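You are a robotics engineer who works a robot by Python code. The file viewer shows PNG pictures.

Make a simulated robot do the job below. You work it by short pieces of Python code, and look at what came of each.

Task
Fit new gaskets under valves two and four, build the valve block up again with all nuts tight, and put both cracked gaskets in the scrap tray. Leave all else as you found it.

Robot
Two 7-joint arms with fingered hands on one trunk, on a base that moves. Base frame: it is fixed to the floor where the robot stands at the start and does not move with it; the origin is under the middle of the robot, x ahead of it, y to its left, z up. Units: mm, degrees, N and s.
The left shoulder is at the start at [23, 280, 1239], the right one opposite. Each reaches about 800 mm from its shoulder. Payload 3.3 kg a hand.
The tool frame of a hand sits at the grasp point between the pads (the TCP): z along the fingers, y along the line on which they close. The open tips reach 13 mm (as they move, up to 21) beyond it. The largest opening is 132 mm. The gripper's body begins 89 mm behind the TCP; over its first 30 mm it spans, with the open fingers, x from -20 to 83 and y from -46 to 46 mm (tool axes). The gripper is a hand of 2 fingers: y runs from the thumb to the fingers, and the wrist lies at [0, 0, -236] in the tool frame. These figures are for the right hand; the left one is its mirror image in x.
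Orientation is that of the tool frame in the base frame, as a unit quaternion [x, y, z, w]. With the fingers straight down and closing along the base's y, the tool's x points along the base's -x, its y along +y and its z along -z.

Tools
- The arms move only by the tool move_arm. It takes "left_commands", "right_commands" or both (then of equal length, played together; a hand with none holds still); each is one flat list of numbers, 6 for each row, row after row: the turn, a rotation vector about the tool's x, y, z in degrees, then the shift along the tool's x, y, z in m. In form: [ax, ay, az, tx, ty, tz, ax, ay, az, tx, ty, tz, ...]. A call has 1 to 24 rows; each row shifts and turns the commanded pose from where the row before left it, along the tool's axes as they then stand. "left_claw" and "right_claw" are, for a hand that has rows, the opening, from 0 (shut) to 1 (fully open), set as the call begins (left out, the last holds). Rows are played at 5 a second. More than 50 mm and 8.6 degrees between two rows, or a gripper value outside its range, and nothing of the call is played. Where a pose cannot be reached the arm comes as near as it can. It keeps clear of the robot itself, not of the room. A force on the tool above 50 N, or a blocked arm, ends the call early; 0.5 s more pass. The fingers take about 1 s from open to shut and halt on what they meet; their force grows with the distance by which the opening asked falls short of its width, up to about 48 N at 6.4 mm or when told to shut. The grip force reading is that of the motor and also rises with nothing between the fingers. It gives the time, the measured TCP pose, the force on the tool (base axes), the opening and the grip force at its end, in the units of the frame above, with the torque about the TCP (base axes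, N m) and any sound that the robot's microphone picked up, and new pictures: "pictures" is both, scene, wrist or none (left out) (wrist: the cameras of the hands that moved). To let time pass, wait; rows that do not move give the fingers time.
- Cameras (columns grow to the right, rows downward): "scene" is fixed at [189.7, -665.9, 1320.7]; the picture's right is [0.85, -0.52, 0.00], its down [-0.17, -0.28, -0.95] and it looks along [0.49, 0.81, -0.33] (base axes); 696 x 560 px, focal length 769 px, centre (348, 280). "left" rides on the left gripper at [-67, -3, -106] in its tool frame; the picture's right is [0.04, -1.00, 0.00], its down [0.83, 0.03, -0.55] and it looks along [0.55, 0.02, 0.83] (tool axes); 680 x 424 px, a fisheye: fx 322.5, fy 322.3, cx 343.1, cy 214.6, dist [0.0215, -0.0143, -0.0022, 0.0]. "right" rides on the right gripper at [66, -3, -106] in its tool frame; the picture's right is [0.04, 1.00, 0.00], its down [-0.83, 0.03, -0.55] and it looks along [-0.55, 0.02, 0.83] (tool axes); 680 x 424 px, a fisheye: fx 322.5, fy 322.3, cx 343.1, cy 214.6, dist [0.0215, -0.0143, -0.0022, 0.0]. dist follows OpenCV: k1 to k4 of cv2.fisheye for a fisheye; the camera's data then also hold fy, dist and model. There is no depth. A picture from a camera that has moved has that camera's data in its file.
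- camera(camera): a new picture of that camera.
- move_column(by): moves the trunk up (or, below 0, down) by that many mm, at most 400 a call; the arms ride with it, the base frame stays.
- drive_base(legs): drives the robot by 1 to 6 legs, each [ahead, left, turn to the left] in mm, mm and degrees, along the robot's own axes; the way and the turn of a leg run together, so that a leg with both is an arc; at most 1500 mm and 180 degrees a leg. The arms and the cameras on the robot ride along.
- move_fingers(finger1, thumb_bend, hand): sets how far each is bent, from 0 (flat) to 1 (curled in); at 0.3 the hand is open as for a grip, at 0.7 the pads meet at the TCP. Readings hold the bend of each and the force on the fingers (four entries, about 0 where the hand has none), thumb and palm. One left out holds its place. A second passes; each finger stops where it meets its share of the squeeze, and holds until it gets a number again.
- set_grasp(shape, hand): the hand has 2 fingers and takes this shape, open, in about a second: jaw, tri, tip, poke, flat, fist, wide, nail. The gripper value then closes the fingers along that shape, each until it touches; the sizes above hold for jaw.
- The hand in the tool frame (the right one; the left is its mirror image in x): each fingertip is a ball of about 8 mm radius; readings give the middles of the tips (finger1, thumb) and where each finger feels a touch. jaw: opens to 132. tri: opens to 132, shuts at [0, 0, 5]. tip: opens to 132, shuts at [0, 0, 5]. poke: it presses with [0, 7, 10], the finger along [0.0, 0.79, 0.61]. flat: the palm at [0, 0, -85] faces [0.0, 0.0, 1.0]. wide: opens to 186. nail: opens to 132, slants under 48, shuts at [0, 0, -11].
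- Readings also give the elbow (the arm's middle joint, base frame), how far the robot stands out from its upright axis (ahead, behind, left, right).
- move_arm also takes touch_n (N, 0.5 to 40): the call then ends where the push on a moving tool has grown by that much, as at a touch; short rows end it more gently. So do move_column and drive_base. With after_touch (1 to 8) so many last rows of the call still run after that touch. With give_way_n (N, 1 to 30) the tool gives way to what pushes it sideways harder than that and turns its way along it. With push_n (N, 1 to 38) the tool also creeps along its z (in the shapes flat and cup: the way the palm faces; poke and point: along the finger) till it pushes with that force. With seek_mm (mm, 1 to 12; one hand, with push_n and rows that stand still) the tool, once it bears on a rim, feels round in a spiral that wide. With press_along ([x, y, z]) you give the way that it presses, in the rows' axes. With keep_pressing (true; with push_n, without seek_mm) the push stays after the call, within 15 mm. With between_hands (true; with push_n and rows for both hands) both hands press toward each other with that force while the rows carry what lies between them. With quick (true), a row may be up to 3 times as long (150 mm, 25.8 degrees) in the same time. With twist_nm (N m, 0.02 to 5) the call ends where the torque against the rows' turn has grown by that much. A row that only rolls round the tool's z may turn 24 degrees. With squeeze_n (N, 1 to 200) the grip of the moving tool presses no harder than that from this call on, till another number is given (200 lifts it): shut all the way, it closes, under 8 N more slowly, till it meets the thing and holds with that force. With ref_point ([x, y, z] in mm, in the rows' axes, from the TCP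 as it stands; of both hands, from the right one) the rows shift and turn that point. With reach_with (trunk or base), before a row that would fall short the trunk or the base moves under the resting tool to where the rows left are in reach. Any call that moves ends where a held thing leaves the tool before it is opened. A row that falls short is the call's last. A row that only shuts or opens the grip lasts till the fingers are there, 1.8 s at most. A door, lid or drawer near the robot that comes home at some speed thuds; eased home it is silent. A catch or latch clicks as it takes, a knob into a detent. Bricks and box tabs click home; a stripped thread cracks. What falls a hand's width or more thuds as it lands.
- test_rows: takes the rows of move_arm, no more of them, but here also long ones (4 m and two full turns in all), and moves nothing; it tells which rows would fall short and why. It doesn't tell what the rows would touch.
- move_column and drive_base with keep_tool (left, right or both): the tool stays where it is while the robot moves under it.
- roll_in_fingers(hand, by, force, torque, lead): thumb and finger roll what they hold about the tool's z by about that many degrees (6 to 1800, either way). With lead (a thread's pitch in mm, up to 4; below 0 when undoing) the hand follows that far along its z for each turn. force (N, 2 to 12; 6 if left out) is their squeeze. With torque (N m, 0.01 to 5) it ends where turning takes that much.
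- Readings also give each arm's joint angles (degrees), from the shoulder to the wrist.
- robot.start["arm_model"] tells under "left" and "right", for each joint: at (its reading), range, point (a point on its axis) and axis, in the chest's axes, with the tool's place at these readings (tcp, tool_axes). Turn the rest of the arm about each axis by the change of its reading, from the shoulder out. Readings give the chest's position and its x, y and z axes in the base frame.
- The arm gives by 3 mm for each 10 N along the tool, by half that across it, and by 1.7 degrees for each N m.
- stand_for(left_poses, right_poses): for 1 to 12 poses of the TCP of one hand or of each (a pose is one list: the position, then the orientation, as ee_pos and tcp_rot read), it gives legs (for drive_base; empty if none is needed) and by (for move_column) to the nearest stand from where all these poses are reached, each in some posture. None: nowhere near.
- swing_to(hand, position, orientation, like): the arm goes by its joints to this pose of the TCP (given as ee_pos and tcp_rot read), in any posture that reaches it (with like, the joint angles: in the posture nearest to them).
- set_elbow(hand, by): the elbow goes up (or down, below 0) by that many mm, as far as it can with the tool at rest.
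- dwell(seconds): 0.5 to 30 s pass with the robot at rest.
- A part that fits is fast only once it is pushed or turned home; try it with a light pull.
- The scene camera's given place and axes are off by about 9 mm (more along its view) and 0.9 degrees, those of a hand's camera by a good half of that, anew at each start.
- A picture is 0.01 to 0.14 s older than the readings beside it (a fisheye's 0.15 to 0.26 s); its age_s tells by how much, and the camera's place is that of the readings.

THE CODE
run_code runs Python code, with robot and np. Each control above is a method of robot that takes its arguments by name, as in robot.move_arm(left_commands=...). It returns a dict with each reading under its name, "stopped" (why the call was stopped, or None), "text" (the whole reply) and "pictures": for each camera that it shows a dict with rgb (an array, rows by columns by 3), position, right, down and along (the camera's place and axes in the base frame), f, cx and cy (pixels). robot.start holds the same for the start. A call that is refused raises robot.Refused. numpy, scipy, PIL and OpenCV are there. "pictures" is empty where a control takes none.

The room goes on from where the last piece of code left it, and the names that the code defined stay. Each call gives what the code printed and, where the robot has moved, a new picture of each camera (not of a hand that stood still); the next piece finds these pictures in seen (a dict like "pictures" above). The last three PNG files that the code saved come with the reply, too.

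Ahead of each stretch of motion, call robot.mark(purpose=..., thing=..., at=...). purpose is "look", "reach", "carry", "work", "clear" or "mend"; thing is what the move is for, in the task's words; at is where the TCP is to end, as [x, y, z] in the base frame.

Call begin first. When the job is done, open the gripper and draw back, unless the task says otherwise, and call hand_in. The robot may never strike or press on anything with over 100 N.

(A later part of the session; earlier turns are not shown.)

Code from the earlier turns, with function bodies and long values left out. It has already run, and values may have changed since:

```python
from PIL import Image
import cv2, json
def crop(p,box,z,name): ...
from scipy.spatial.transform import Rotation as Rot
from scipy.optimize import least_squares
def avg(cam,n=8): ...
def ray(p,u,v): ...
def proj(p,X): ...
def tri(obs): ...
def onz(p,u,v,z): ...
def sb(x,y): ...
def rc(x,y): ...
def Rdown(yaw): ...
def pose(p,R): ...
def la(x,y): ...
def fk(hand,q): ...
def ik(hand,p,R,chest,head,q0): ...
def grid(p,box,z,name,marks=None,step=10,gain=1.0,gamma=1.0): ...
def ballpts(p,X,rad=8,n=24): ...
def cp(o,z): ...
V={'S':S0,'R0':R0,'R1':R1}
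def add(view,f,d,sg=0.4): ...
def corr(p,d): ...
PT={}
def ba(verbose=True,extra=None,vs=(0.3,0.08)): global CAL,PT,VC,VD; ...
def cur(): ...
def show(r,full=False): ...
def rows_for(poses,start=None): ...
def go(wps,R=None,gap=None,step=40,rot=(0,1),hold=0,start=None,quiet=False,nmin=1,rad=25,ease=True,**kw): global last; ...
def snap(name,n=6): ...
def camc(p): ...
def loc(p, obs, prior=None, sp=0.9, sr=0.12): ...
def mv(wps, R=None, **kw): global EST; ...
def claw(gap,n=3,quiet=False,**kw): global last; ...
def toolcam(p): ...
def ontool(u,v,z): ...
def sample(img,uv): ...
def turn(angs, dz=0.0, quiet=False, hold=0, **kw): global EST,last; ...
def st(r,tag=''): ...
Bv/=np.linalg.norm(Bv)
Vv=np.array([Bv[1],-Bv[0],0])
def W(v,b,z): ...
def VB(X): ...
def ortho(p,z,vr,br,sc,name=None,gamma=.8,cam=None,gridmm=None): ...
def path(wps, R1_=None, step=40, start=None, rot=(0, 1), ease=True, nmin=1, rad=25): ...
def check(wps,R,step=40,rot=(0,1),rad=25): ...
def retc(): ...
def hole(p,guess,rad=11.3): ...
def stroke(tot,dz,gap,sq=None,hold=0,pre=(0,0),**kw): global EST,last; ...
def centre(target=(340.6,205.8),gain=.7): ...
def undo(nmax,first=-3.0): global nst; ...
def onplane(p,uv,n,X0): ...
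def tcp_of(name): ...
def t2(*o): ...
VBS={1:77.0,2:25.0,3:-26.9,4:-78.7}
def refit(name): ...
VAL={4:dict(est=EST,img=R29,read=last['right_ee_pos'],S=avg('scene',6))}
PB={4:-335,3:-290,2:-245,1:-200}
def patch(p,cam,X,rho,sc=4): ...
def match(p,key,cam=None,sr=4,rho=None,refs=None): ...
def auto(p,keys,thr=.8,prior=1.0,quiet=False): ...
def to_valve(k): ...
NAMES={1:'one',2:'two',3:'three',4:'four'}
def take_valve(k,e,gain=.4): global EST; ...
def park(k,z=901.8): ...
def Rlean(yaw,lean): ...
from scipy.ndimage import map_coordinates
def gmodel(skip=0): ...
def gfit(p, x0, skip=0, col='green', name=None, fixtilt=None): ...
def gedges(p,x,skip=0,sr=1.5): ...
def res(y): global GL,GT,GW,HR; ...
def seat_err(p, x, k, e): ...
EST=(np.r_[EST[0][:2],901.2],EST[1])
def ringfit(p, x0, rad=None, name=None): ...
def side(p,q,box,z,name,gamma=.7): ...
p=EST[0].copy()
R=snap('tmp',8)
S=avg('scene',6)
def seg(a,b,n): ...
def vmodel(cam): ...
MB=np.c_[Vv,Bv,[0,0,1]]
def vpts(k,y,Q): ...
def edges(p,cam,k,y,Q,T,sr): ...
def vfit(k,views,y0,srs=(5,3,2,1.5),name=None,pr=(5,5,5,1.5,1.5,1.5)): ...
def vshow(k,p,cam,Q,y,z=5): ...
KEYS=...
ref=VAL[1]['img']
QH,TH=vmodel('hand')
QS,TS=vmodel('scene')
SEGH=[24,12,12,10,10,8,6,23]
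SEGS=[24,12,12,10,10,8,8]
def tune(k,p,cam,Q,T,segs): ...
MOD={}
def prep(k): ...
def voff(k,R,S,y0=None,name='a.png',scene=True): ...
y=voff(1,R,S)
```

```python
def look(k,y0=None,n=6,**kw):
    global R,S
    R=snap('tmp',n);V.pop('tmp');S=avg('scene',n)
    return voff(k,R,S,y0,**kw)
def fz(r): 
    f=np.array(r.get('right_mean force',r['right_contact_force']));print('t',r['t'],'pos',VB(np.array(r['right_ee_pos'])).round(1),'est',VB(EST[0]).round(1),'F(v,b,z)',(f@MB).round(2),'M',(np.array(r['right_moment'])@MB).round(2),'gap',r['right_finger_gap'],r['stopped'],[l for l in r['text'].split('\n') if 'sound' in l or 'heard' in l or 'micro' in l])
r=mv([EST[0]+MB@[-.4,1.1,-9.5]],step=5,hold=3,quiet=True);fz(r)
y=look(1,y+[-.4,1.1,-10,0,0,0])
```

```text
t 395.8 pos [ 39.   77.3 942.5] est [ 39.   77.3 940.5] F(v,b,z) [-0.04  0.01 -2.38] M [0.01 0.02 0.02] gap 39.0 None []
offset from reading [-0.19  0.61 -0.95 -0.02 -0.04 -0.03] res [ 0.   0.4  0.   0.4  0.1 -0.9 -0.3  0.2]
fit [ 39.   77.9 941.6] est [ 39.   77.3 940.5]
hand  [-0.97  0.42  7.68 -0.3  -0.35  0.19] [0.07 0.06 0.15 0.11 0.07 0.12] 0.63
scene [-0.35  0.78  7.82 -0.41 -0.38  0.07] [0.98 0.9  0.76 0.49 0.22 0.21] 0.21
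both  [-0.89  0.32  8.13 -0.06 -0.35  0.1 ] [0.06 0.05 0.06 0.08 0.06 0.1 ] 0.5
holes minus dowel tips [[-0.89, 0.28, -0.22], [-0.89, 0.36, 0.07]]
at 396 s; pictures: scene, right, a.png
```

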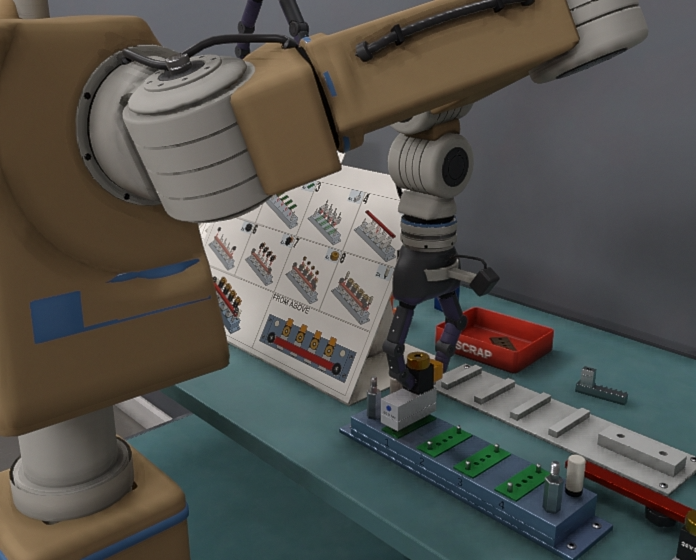

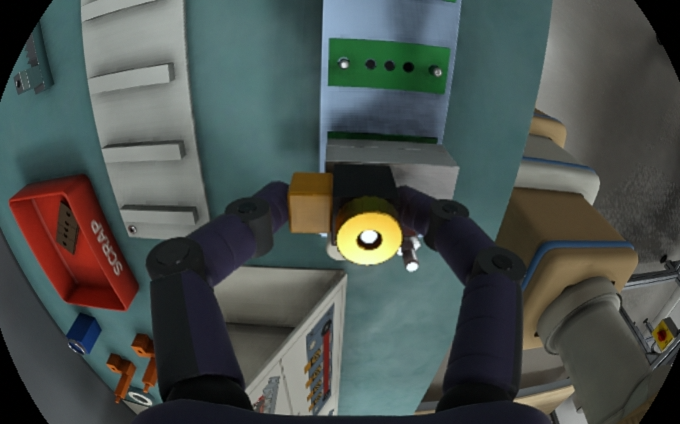

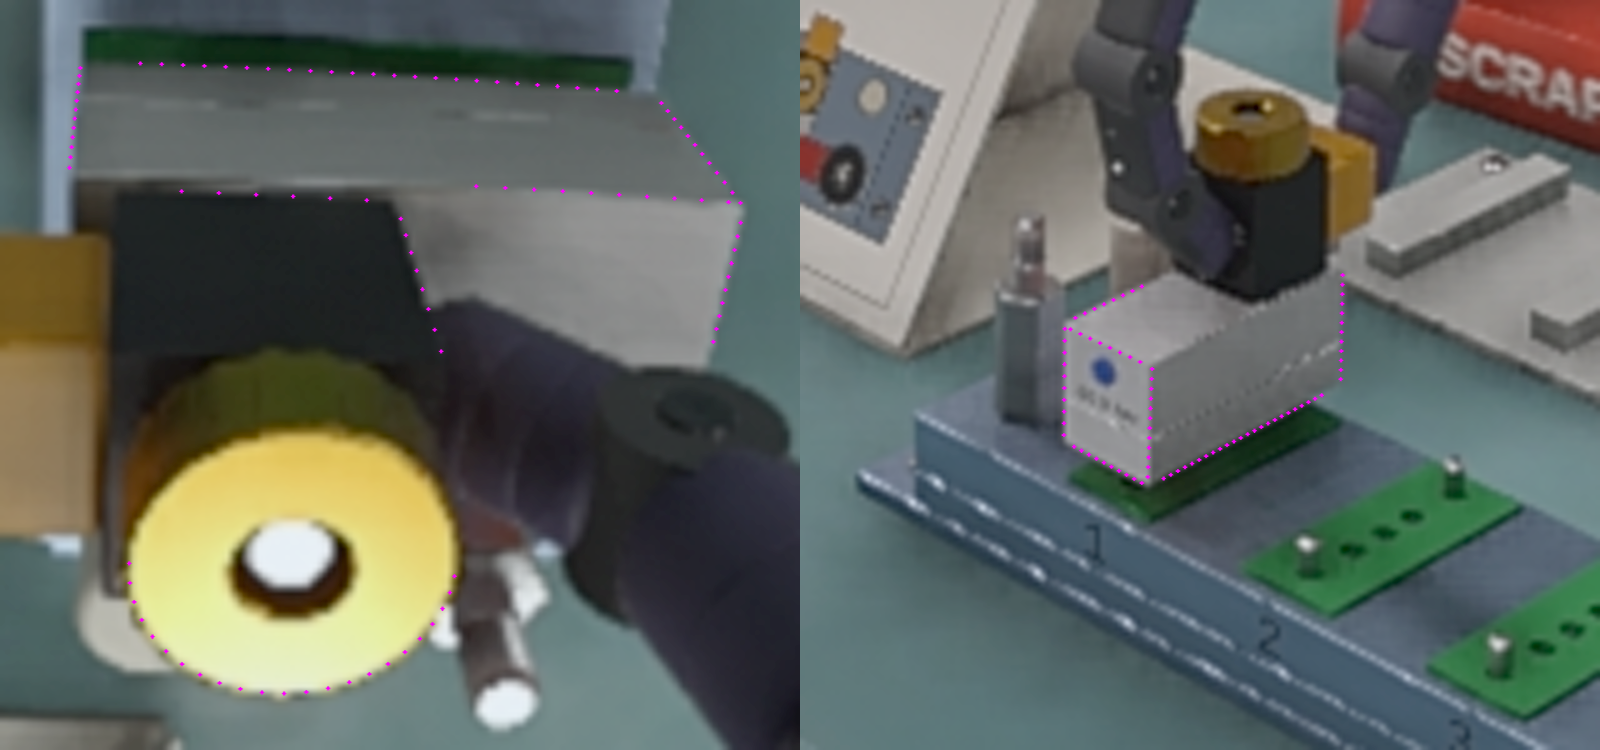

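```python
r=mv([EST[0]+MB@[.6,-.1,-1.],EST[0]+MB@[.6,-.1,-9.]],step=2.2,hold=3,rad=.5,quiet=True,touch_n=6);fz(r)
y=look(1,np.r_[0,0,VB(np.array(r['right_ee_pos']))[2]-933.5,0,0,0])
```

```text
t 397.8 pos [ 39.2  76.4 932.2] est [ 39.6  77.2 931.5] F(v,b,z) [ 0.86 -0.84  0.1 ] M [-0.02 -0.03  0.01] gap 38.9 None []
offset from reading [-0.41  0.44  0.71 -0.03 -0.02  0.04] res [ 0.5  0.1 -0.2  0.2 -0.1 -0.1 -0.3 -0.1]
fit [ 38.8  76.9 932.9] est [ 39.6  77.2 931.5]
hand  [-0.76  0.07 -0.47 -0.35  0.07  0.23] [0.06 0.06 0.14 0.1  0.06 0.11] 0.43
scene [-0.9  -0.44  0.41 -0.47 -0.18 -0.28] [0.99 0.91 0.78 0.49 0.22 0.21] 0.21
both  [-0.65 -0.02 -0.02 -0.12  0.04 -0.01] [0.05 0.05 0.06 0.08 0.06 0.1 ] 0.46
holes minus dowel tips [[-0.65, -0.02, -8.2], [-0.65, -0.03, -8.24]]
at 398 s; pictures: scene, right, a.png
```

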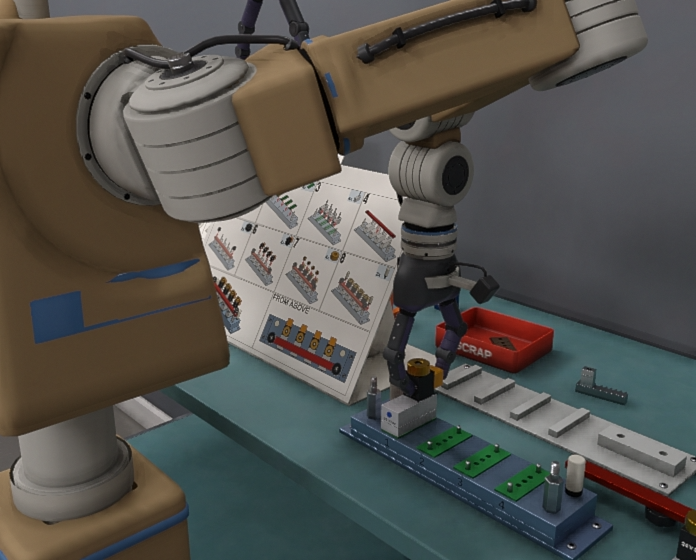

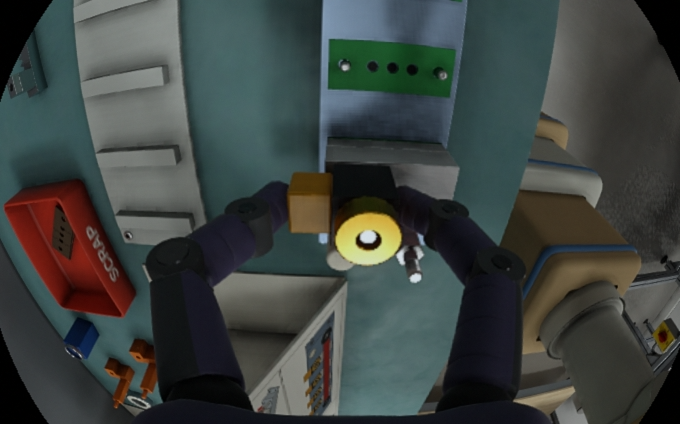

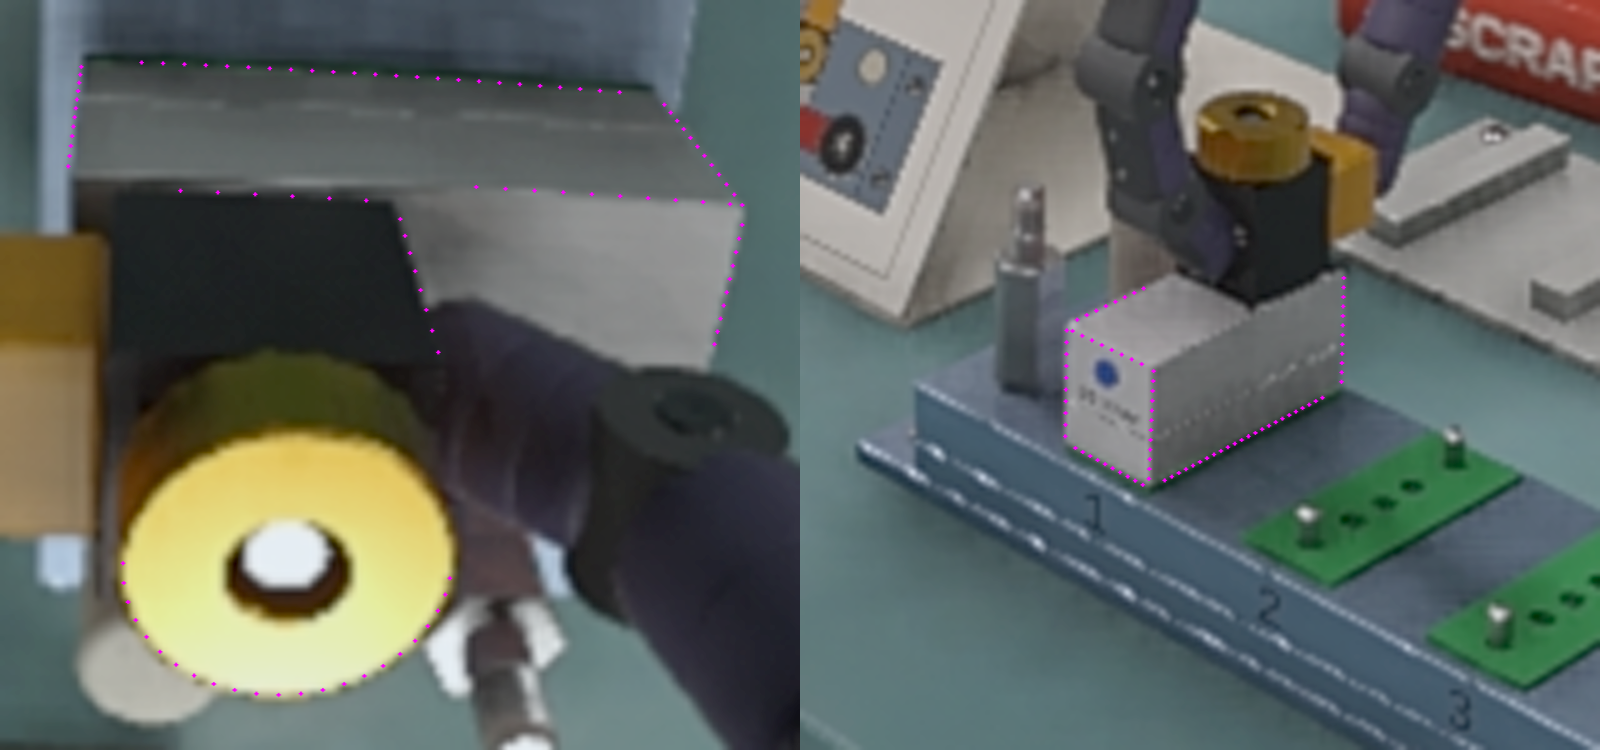

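```python
def fetch(k,dv=.3,db=.8):
    global R
    robot.mark(purpose="clear",thing="valve "+NAMES[k-1],at=list(map(float,np.r_[EST[0][:2],968])))
    claw(54,n=1,quiet=True);p=EST[0].copy()
    g=W(39.2+dv,PB[k]+db,902.3)
    robot.mark(purpose="reach",thing="valve "+NAMES[k],at=list(map(float,g)))
    r=mv([np.r_[p[:2],972],np.r_[g[:2],972],g],step=42,hold=2,rad=24,quiet=True);fz(r)
    R=snap('tmp',4);V.pop('tmp')
    print([np.round(a,2) for a in ringfit(R,[0,9.4,-18],rad=[12.4,4.5])])
fetch(2)
```

```text
t 402.0 pos [  40.6 -244.6  901.8] est [  39.5 -244.2  902.3] F(v,b,z) [ 0.04 -0.22 -0.25] M [-0.04 -0.02 -0.01] gap 54.9 None []
[array([ -0.26,  10.04, -18.  ]), array([12.5 ,  4.55]), np.float64(0.68)]
at 402 s; pictures: scene, right
```

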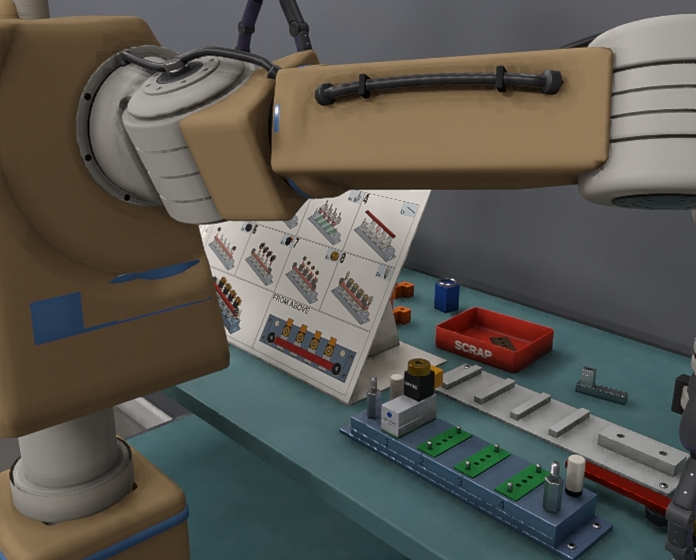

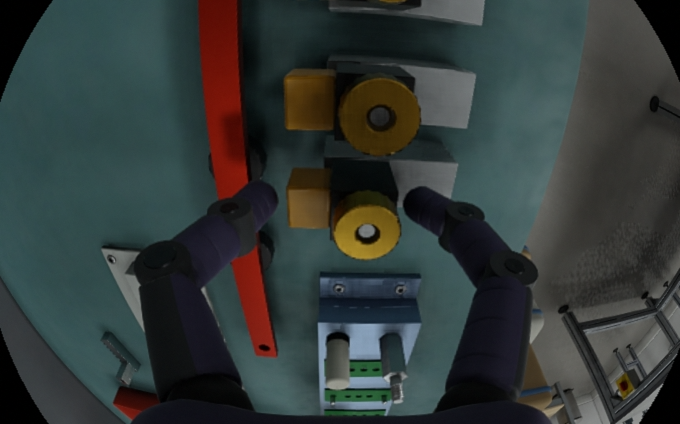

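```python
def bring(k,dv=.5,db=.3,z=945):
    r=claw(0,n=3,squeeze_n=25,quiet=True);fz(r)
    assert 37<r['right_finger_gap']<42
    robot.mark(purpose="carry",thing="valve "+NAMES[k],at=list(map(float,W(39.2,VBS[k],933))))
    p=EST[0].copy();g=W(39.2+dv,VBS[k]+db,z)
    r=mv([np.r_[p[:2],1002],np.r_[g[:2],1002],g],step=42,hold=3,rad=20,quiet=True);fz(r)
prep(2)
bring(2)
y=look(2)
```

```text
offset from reading [ 0.09  0.99 -0.2  -0.05 -0.07 -0.04] res [ 0.1  0.4 -0.2 -0.6 -0.2  0.7]
fit [ 39.7  26.7 933.6] est [  39.5 -244.2  902.3]
t 404.2 pos [  40.9 -245.1  901.9] est [  39.5 -244.2  902.3] F(v,b,z) [ 0.08 -0.16  0.13] M [ 0.   -0.05 -0.03] gap 39.4 None []
t 407.3 pos [ 41.9  24.3 947.3] est [ 39.7  25.3 945. ] F(v,b,z) [-0.17  0.08 -2.71] M [-0.01  0.    0.  ] gap 39.2 None []
offset from reading [-0.17  0.3   0.45 -0.04  0.01  0.  ] res [0.  0.2]
fit [ 41.8  24.6 947.7] est [ 39.7  25.3 945. ]
hand  [ 3.77 -0.77 15.35  1.89 -0.97 -0.66] [0.07 0.06 0.16 0.11 0.08 0.15] 0.74
scene [-0.02 -0.57 14.26  2.34 -0.74 -0.02] [1.22 0.98 0.94 0.55 0.27 0.21] 0.37
both  [ 3.28 -0.48 14.08  1.26 -0.82 -0.05] [0.08 0.07 0.1  0.09 0.09 0.13] 0.84
holes minus dowel tips [[3.28, -0.46, 5.54], [3.28, -0.5, 6.22]]
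at 407 s; pictures: scene, right, a.png
```

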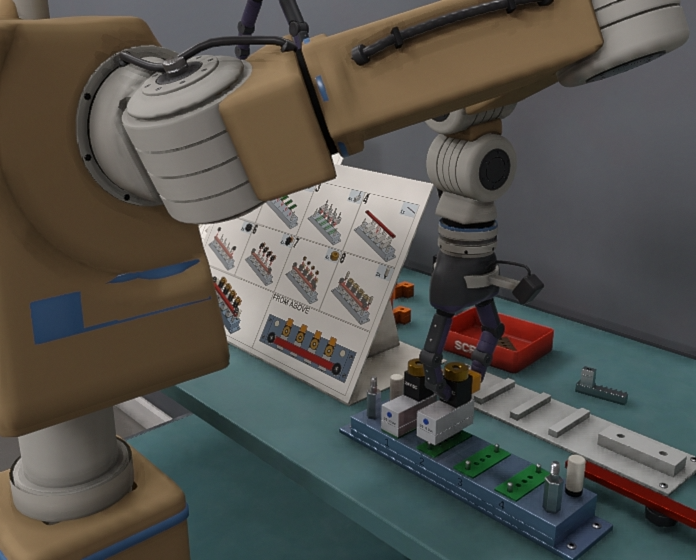

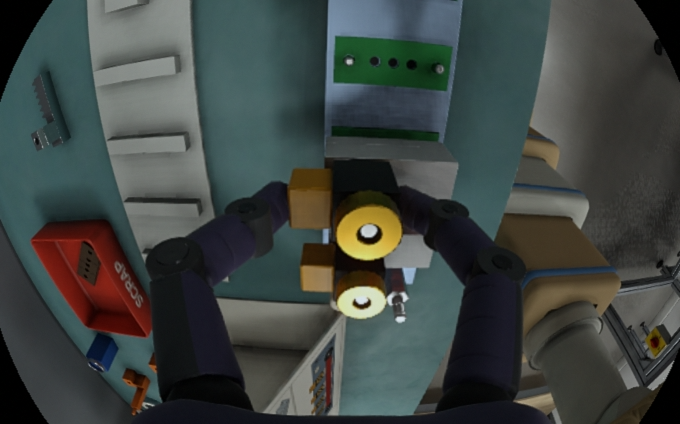

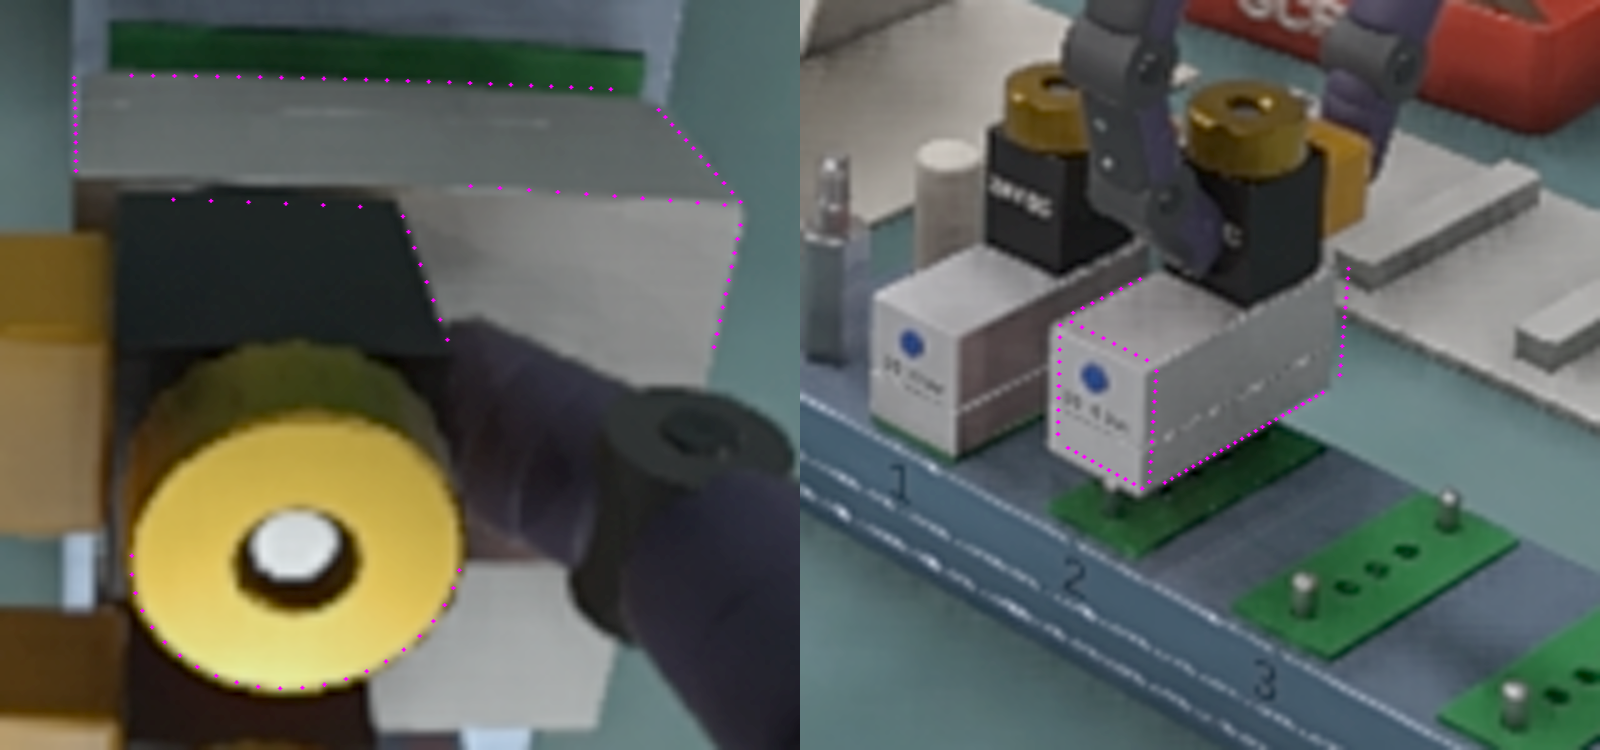

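```python
ref=VAL[2]['img']
Image.fromarray(np.vstack([np.hstack([vshow(2,ref,ref['cam'],QH,np.zeros(6)),vshow(2,VAL[2]['S'],VC['S'],QS,np.zeros(6))]),np.hstack([vshow(2,ref,ref['cam'],MOD[2]['QH'],np.zeros(6)),vshow(2,VAL[2]['S'],VC['S'],MOD[2]['QS'],np.zeros(6))])])).save('a.png')
auto(ref,KEYS,thr=.75,prior=None);auto(R,KEYS,thr=.75,prior=None)
for k in ['d1f','d2f','d2r','d3f','d4f','d4r','studL','studR','silL','silR','q2r','q2m','q2f']: print(k,VB(PT[k]).round(2))
```

```text
d2f [428.9 172.3] 0.44 [-1.9  1.4] R35
   d2r [343. 168.] 0.16 [-2.2  1.2] R35
   d3f [441.6  72.9] 0.77 [-0.5 -1.2] R37
   studL [398.5 336.1] 0.95 [-0.6 -0.6] R34
   pl3 [144.4 277.8] 0.81 [-1.1 -1.9] R35
   pl4 [210.4 288.1] 0.47 [0.7 1.8] R2
offset from reading [ 0.09  0.99 -0.2  -0.05 -0.07 -0.04] res [ 0.1  0.4 -0.2 -0.6 -0.2  0.7]
fit [ 39.7  26.7 933.6] est [ 39.7  25.3 945. ]
   d2f [426.8 164.3] 0.3 [-0.4  2.4] R37
   d3f [439.   68.3] 0.74 [ 0.6 -1.7] R37
   studL [399.8 319.3] 0.95 [ 0.4 -1.2] R34
   silL [344.4 305.5] 0.48 [-1.5  0.2] R2
   pl3 [155.7 272.4] 0.37 [-2.   3.5] R35
   pl4 [222.1 275.4] 0.31 [-3.7 -1.5] R1
offset from reading [-0.17  0.3   0.45 -0.04  0.01  0.  ] res [0.  0.2]
fit [ 41.8  24.6 947.7] est [ 39.7  25.3 945. ]
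d1f [ -6.97  77.44 889.77]
d2f [ -7.39  25.38 890.66]
d2r [ 40.11  25.32 890.66]
d3f [ -7.37 -26.56 890.28]
d4f [ -7.71 -78.75 890.87]
d4r [ 39.83 -78.9  890.31]
studL [  0.52 119.59 930.11]
studR [   0.02 -120.24  929.45]
silL [ 38.14 118.64 918.19]
silR [  37.99 -120.56  918.3 ]
q2r [ 26.53  25.28 882.64]
q2m [ 16.55  25.18 882.8 ]
q2f [  6.59  25.29 882.38]
at 407 s; pictures: a.png
```

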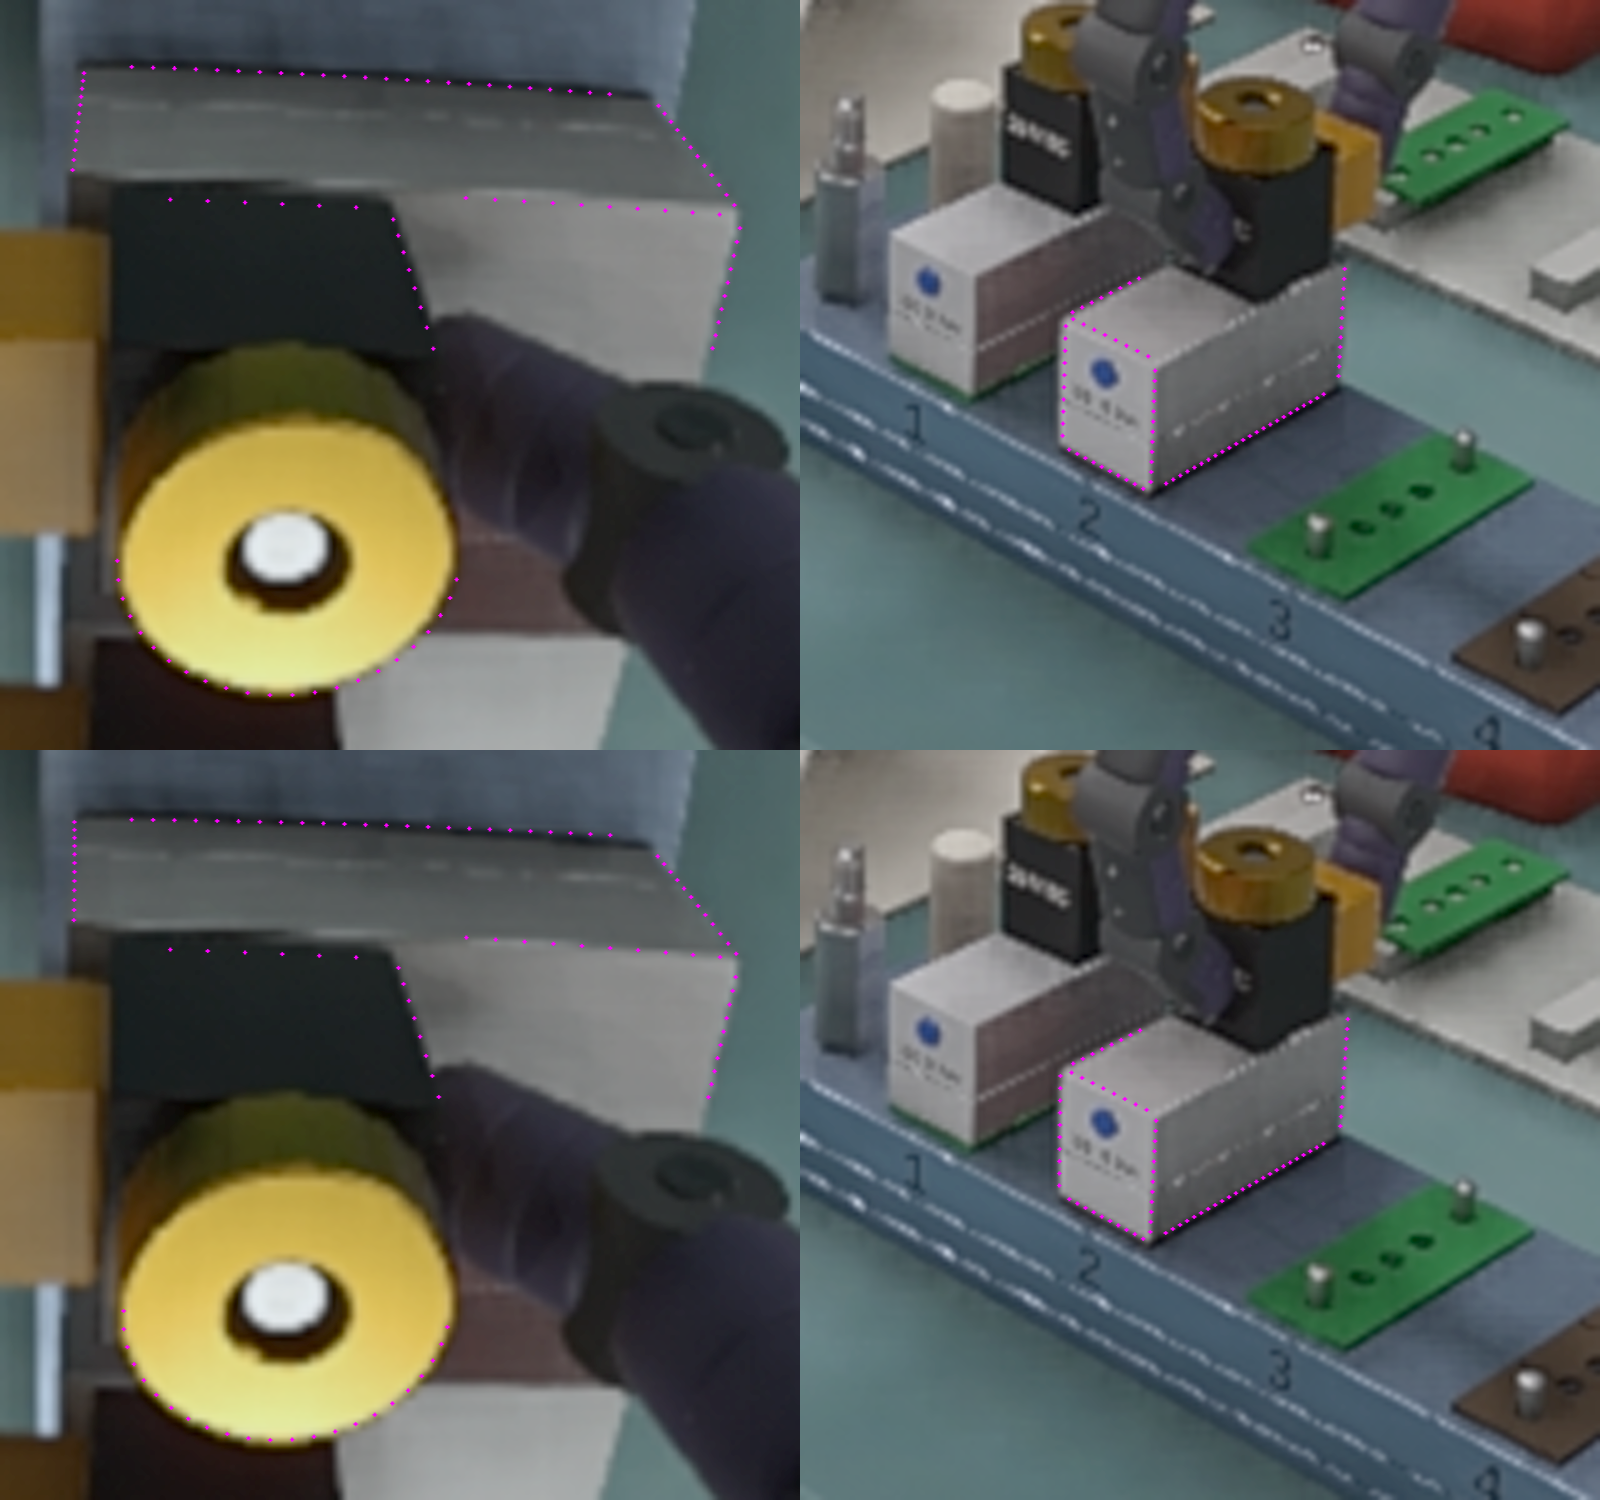

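```python
def rmatch(p,ref,X,rho,cam,sr=4):
    I,ok=patch(p,cam,X,rho+sr);T,ok2=patch(ref,ref['cam'],X,rho)
    if not(ok2 and patch(p,cam,X,rho)[1]): return None
    m=cv2.matchTemplate(I,T,cv2.TM_CCOEFF_NORMED);i,j=np.unravel_index(m.argmax(),m.shape)
    if not(0<i<m.shape[0]-1 and 0<j<m.shape[1]-1): return None
    di=.5*(m[i-1,j]-m[i+1,j])/(m[i-1,j]-2*m[i,j]+m[i+1,j]);dj=.5*(m[i,j-1]-m[i,j+1])/(m[i,j-1]-2*m[i,j]+m[i,j+1])
    sh=np.array([i+di,j+dj])/4-sr
    return proj(cam,X+sh[0]*Vv+sh[1]*Bv),float(m[i,j]),sh
def feats(k):
    F=[(PT['studL'],4,'studL')]
    if k<4:
        b=VBS[k+1]+.3;F+=[(W(-7.5,b,890.3),3.2,'df'),(W(40,b,890.3),3.2,'dr')]
        if k==2: F+=[(W(v,b,882.5),5,'q') for v in(6.5,16.5,26.5)]
        if k>=2: F+=[(PT['pl3'],6,'pl3')]
    if k>=3: F+=[(PT['h1'],6,'h1'),(PT['pl'],6,'pl')]
    if k==4: F+=[(PT[n],r_,n) for n,r_ in(('studR',4),('silR',9),('scrR1',5),('scrR2',5),('h2',6),('pl2',6))]
    return F
def rloc(p,k,thr=.75):
    ref=VAL[k]['img'];cam=camc(p);ob=[]
    for X,rho,n in feats(k):
        b=rmatch(p,ref,X,rho,cam)
        if b is not None:
            print('  ',n,b[0].round(1),round(b[1],2),b[2].round(1),end=';')
            if b[1]>thr: ob.append((X,b[0],.4))
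    print();e=loc(p,ob,sp=1.5);print('fit',VB(e).round(1),'est',VB(EST[0]).round(1));return e
def voff(k,R,S,y0=None,name='a.png'):
    e=rloc(R,k);m=MOD[k]
    if y0 is None: y0=np.r_[VB(e)-VB(m['e']),0,0,0]
    vh=(R,R['cam'],m['QH'],TH,1);vs=(S,VC['S'],m['QS'],TS,.8)
    yh,sd,md=vfit(k,[vh],y0);print('hand ',yh.round(2),sd.round(2),md.round(2))
    ys,sd,md=vfit(k,[vs],y0,srs=(5,3,2,1.5),pr=(2,2,2,1,1,1));print('scene',ys.round(2),sd.round(2),md.round(2))
    y,sd,md=vfit(k,[vh,vs],y0,srs=(6,5,3,2,1.5));print('both ',y.round(2),sd.round(2),md.round(2))
    hs=np.array([VB(vpts(k,y,np.array([[v,0,0.]]))[0])-[v,VBS[k],890.7] for v in(-7.5,40)]);print('holes minus dowel tips',hs.round(2).tolist())
    if name: Image.fromarray(np.hstack([vshow(k,R,R['cam'],m['QH'],y),vshow(k,S,VC['S'],m['QS'],y)])).save(name)
    return y
y=voff(2,R,S)
```

```text
studL [399.5 319. ] 0.98 [ 0.6 -1.5];   df [439.3  68.3] 0.98 [ 0.6 -1.7];   dr [348.6  60.5] 0.97 [ 0.6 -1.7];   q [410.5  63.6] 0.97 [ 0.6 -1.6];   q [392.2  61.8] 0.97 [ 0.7 -1.7];   q [373.6  60.4] 0.93 [ 0.7 -1.7];
offset from reading [-0.92  1.46 -0.22 -0.03  0.01  0.01] res [-0.1 -0.  -0.1 -0.1 -0.1  0.   0.  -0.1  0.1  0.1  0.3  0.2]
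fit [ 41.3  25.9 947.1] est [ 39.7  25.3 945. ]
hand  [ 3.26  0.49 14.68  1.88 -0.96 -0.68] [0.07 0.06 0.16 0.11 0.08 0.15] 0.74
scene [ 1.58  0.61 12.79  0.44 -0.67  0.25] [1.01 0.82 0.78 0.42 0.22 0.18] 0.3
both  [ 2.11  1.08 12.33  0.63 -0.4   0.2 ] [0.05 0.06 0.06 0.09 0.06 0.11] 0.38
holes minus dowel tips [[2.11, 1.0, 3.96], [2.11, 1.16, 4.29]]
at 407 s; pictures: a.png
```

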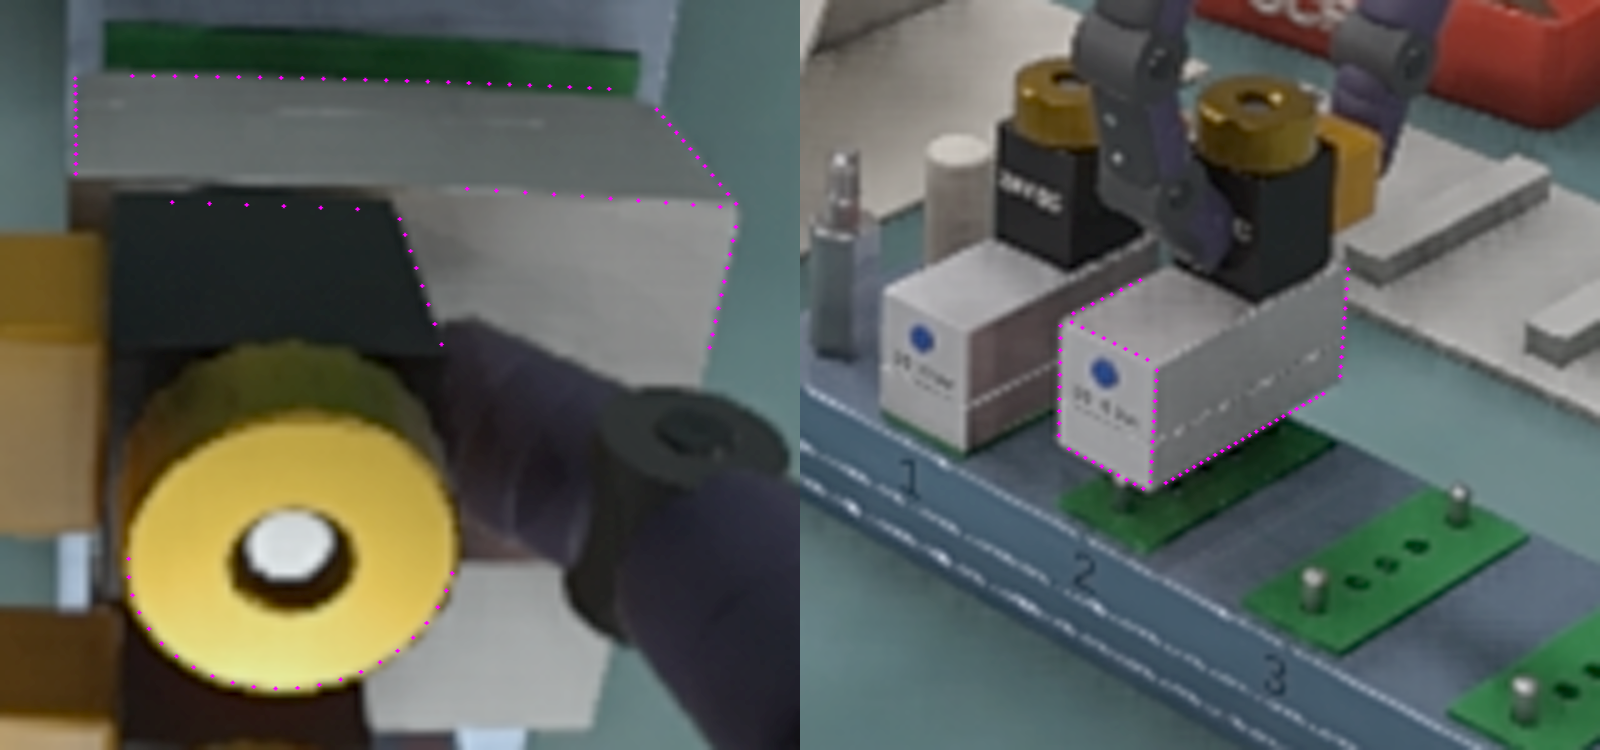

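```python
r=mv([W(38.9,24.5,942.6)],step=1.5,hold=3,quiet=True);fz(r)
y=look(2,y+[-2,-1,-3,0,0,0])
```

```text
t 408.4 pos [ 39.3  24.6 943.2] est [ 38.9  24.5 942.6] F(v,b,z) [-0.6   0.12 -2.45] M [-0.   -0.01 -0.04] gap 39.2 None []
   studL [397.5 324.5] 0.99 [ 0.2 -0.3];   df [437.7  72.5] 0.97 [ 0.1 -0.9];   dr [345.3  65.1] 0.96 [ 0.4 -0.9];   q [408.5  67.8] 0.97 [ 0.2 -0.8];   q [389.9  65.9] 0.98 [ 0.3 -0.9];   q [370.9  64.7] 0.96 [ 0.4 -0.9];
offset from reading [-0.5   0.81 -0.6  -0.02  0.01 -0.02] res [ 0.1  0.1 -0.4 -0.   0.2  0.  -0.1 -0.4  0.   0.3  0.3  0.2]
fit [ 39.   25.5 942.6] est [ 38.9  24.5 942.6]
hand  [ 0.82 -1.06  9.86  1.06 -0.48 -0.12] [0.07 0.08 0.15 0.12 0.07 0.17] 0.61
scene [ 3.09  0.29  7.92  0.97 -1.74 -0.34] [1.26 1.01 0.97 0.5  0.33 0.2 ] 0.36
both  [ 0.73 -1.28  9.38  0.53 -0.49  0.2 ] [0.05 0.05 0.06 0.08 0.06 0.1 ] 0.39
holes minus dowel tips [[0.73, -1.36, 0.97], [0.73, -1.19, 1.38]]
at 408 s; pictures: scene, right, a.png
```

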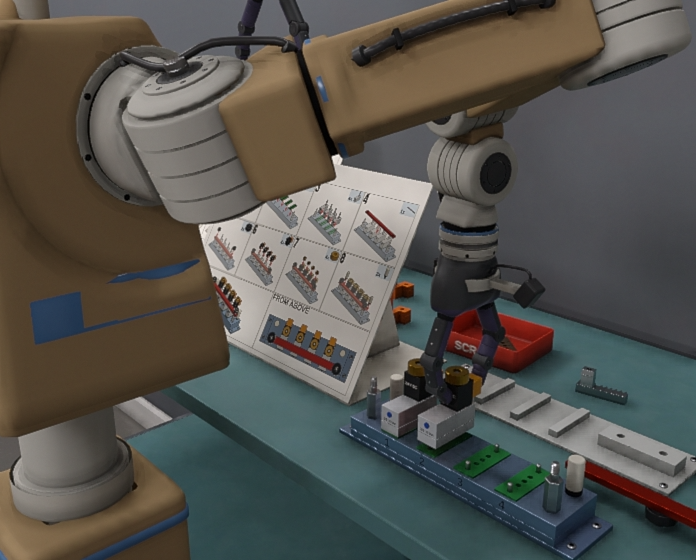

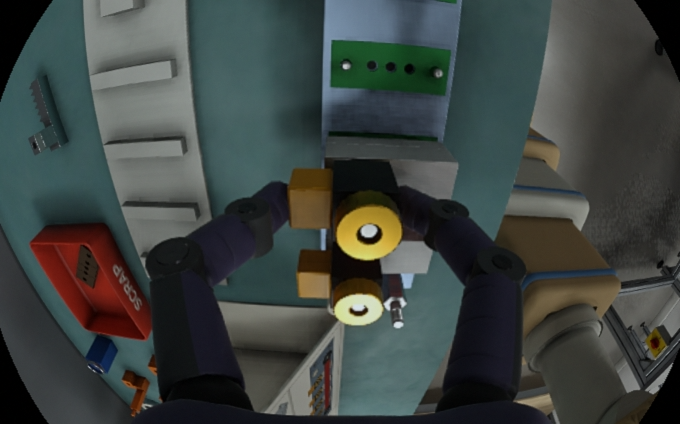

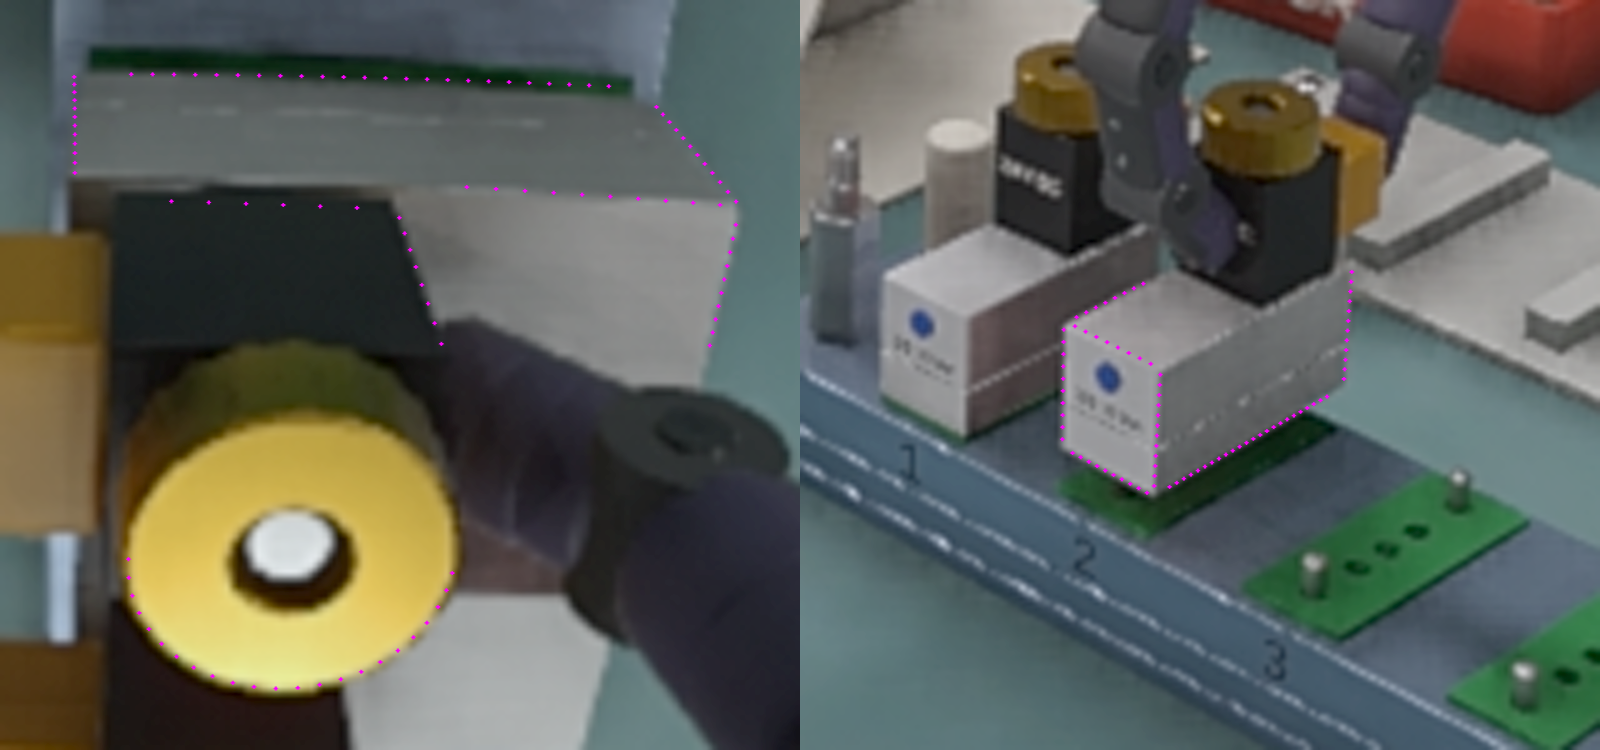

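```python
r=mv([EST[0]+MB@[-.3,1.0,-.3],EST[0]+MB@[-.3,1.0,-10.2]],step=2.2,hold=3,rad=.3,quiet=True,touch_n=6);fz(r)
y=look(2,np.r_[0,0,VB(np.array(r['right_ee_pos']))[2]-933.5,0,0,0])
```

```text
t 411.2 pos [ 40.3  25.4 933.7] est [ 38.6  25.5 932.4] F(v,b,z) [ 0.14  0.16 -1.24] M [0.02 0.03 0.01] gap 39.2 None []
   studL [398.4 335.2] 0.98 [-0.2 -1.3];   df [441.7  73. ] 0.98 [ 0.1 -2.1];   dr [344.2  65. ] 0.98 [ 0.3 -2. ];   q [411.   67.7] 0.99 [ 0.2 -2.1];   q [391.3  66. ] 0.99 [ 0.2 -2. ];   q [371.4  64.5] 0.99 [ 0.3 -2. ];   pl3 [145.2 277.4] 0.95 [ 0.9 -1.1];
offset from reading [-0.6   1.95 -0.63 -0.02 -0.01  0.08] res [-0.5  0.   0.   0.1  0.2 -0.1 -0.1  0.   0.1  0.   0.1  0.   0.2 -0. ]
fit [ 40.1  27.4 933.1] est [ 38.6  25.5 932.4]
hand  [-0.07 -0.32  0.49  0.66 -0.26  0.19] [0.06 0.06 0.15 0.11 0.06 0.11] 0.36
scene [ 0.82  0.36 -0.79  0.41  0.16 -0.06] [1.03 0.83 0.81 0.46 0.21 0.18] 0.29
both  [-0.11 -0.37  0.18  0.38 -0.27  0.24] [0.05 0.05 0.07 0.08 0.06 0.1 ] 0.6
holes minus dowel tips [[-0.11, -0.47, -8.13], [-0.11, -0.27, -7.9]]
at 411 s; pictures: scene, right, a.png
```

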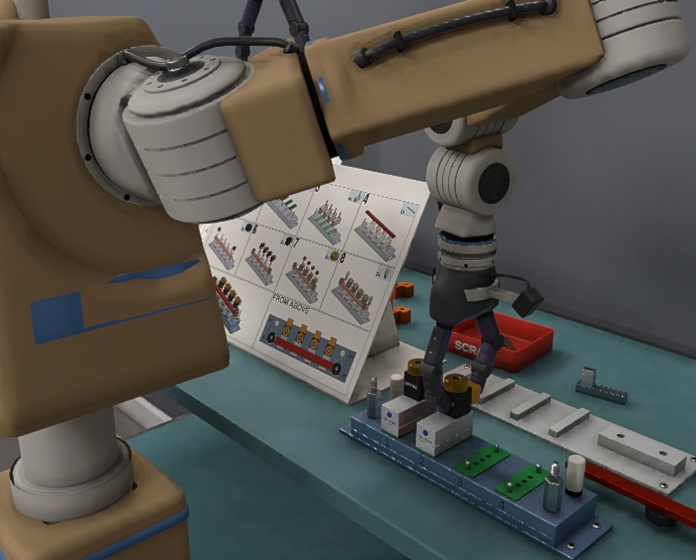

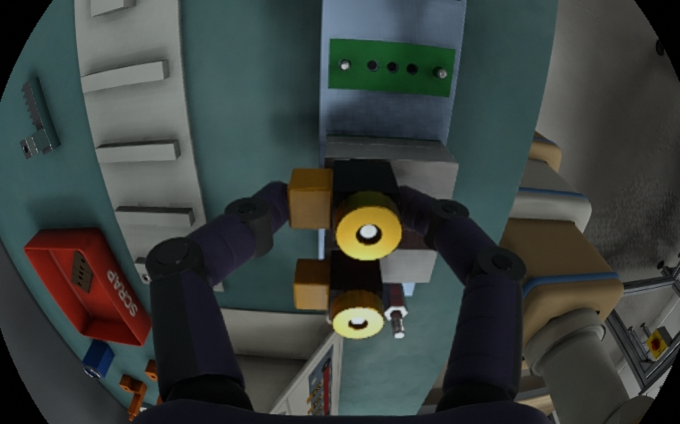

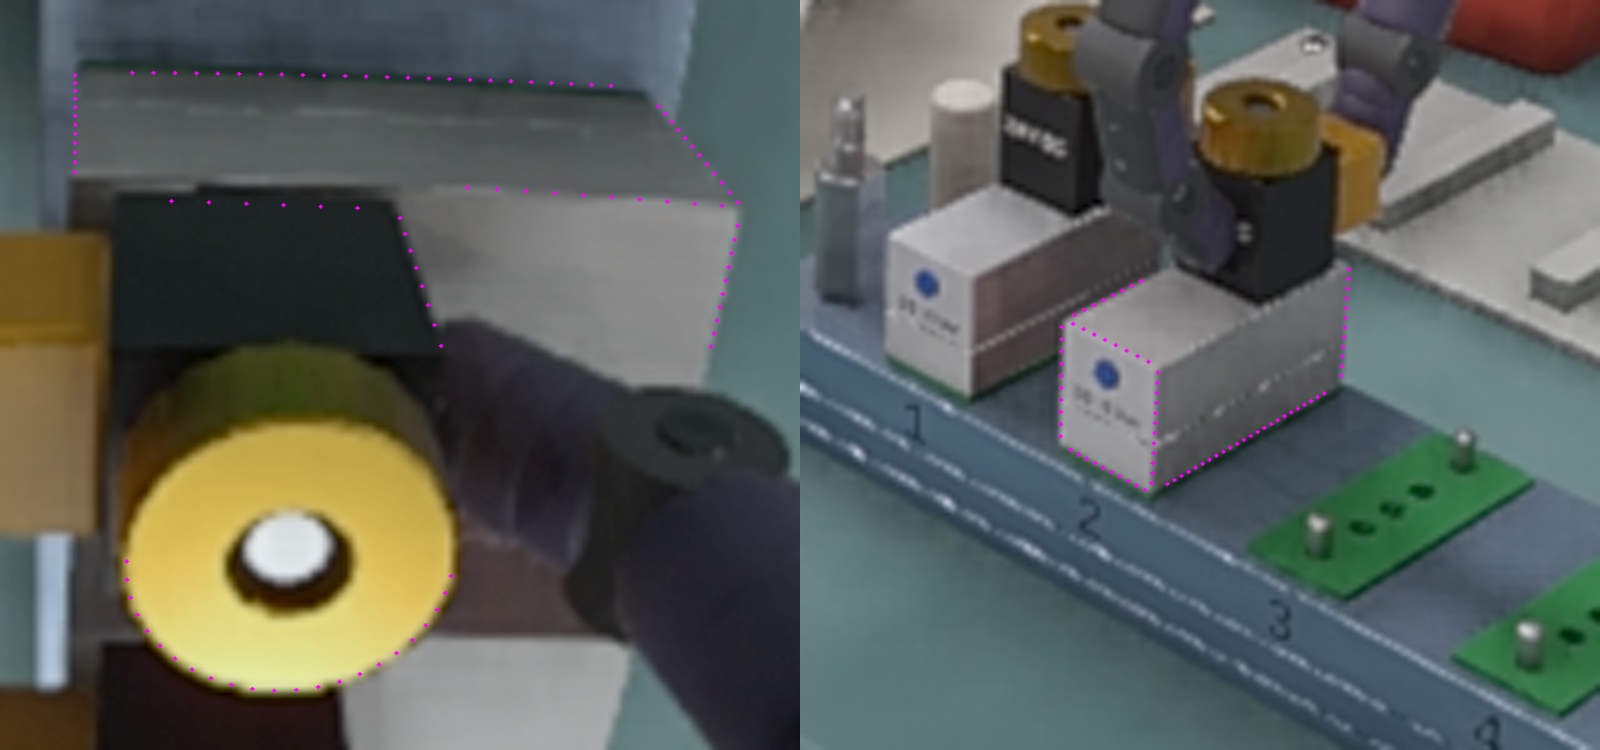

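```python
fetch(3)
S=avg('scene',4);grid(S,(350,340,530,490),5,'a.png',gamma=.7)
```

```text
t 415.5 pos [  40.1 -289.9  900.6] est [  39.5 -289.2  902.3] F(v,b,z) [-0.04 -0.16  0.25] M [ 0.01 -0.    0.02] gap 53.7 None []
[array([ -4.27,  10.01, -18.  ]), array([12.68,  4.7 ]), np.float64(0.55)]
at 415 s; pictures: scene, right, a.png
```

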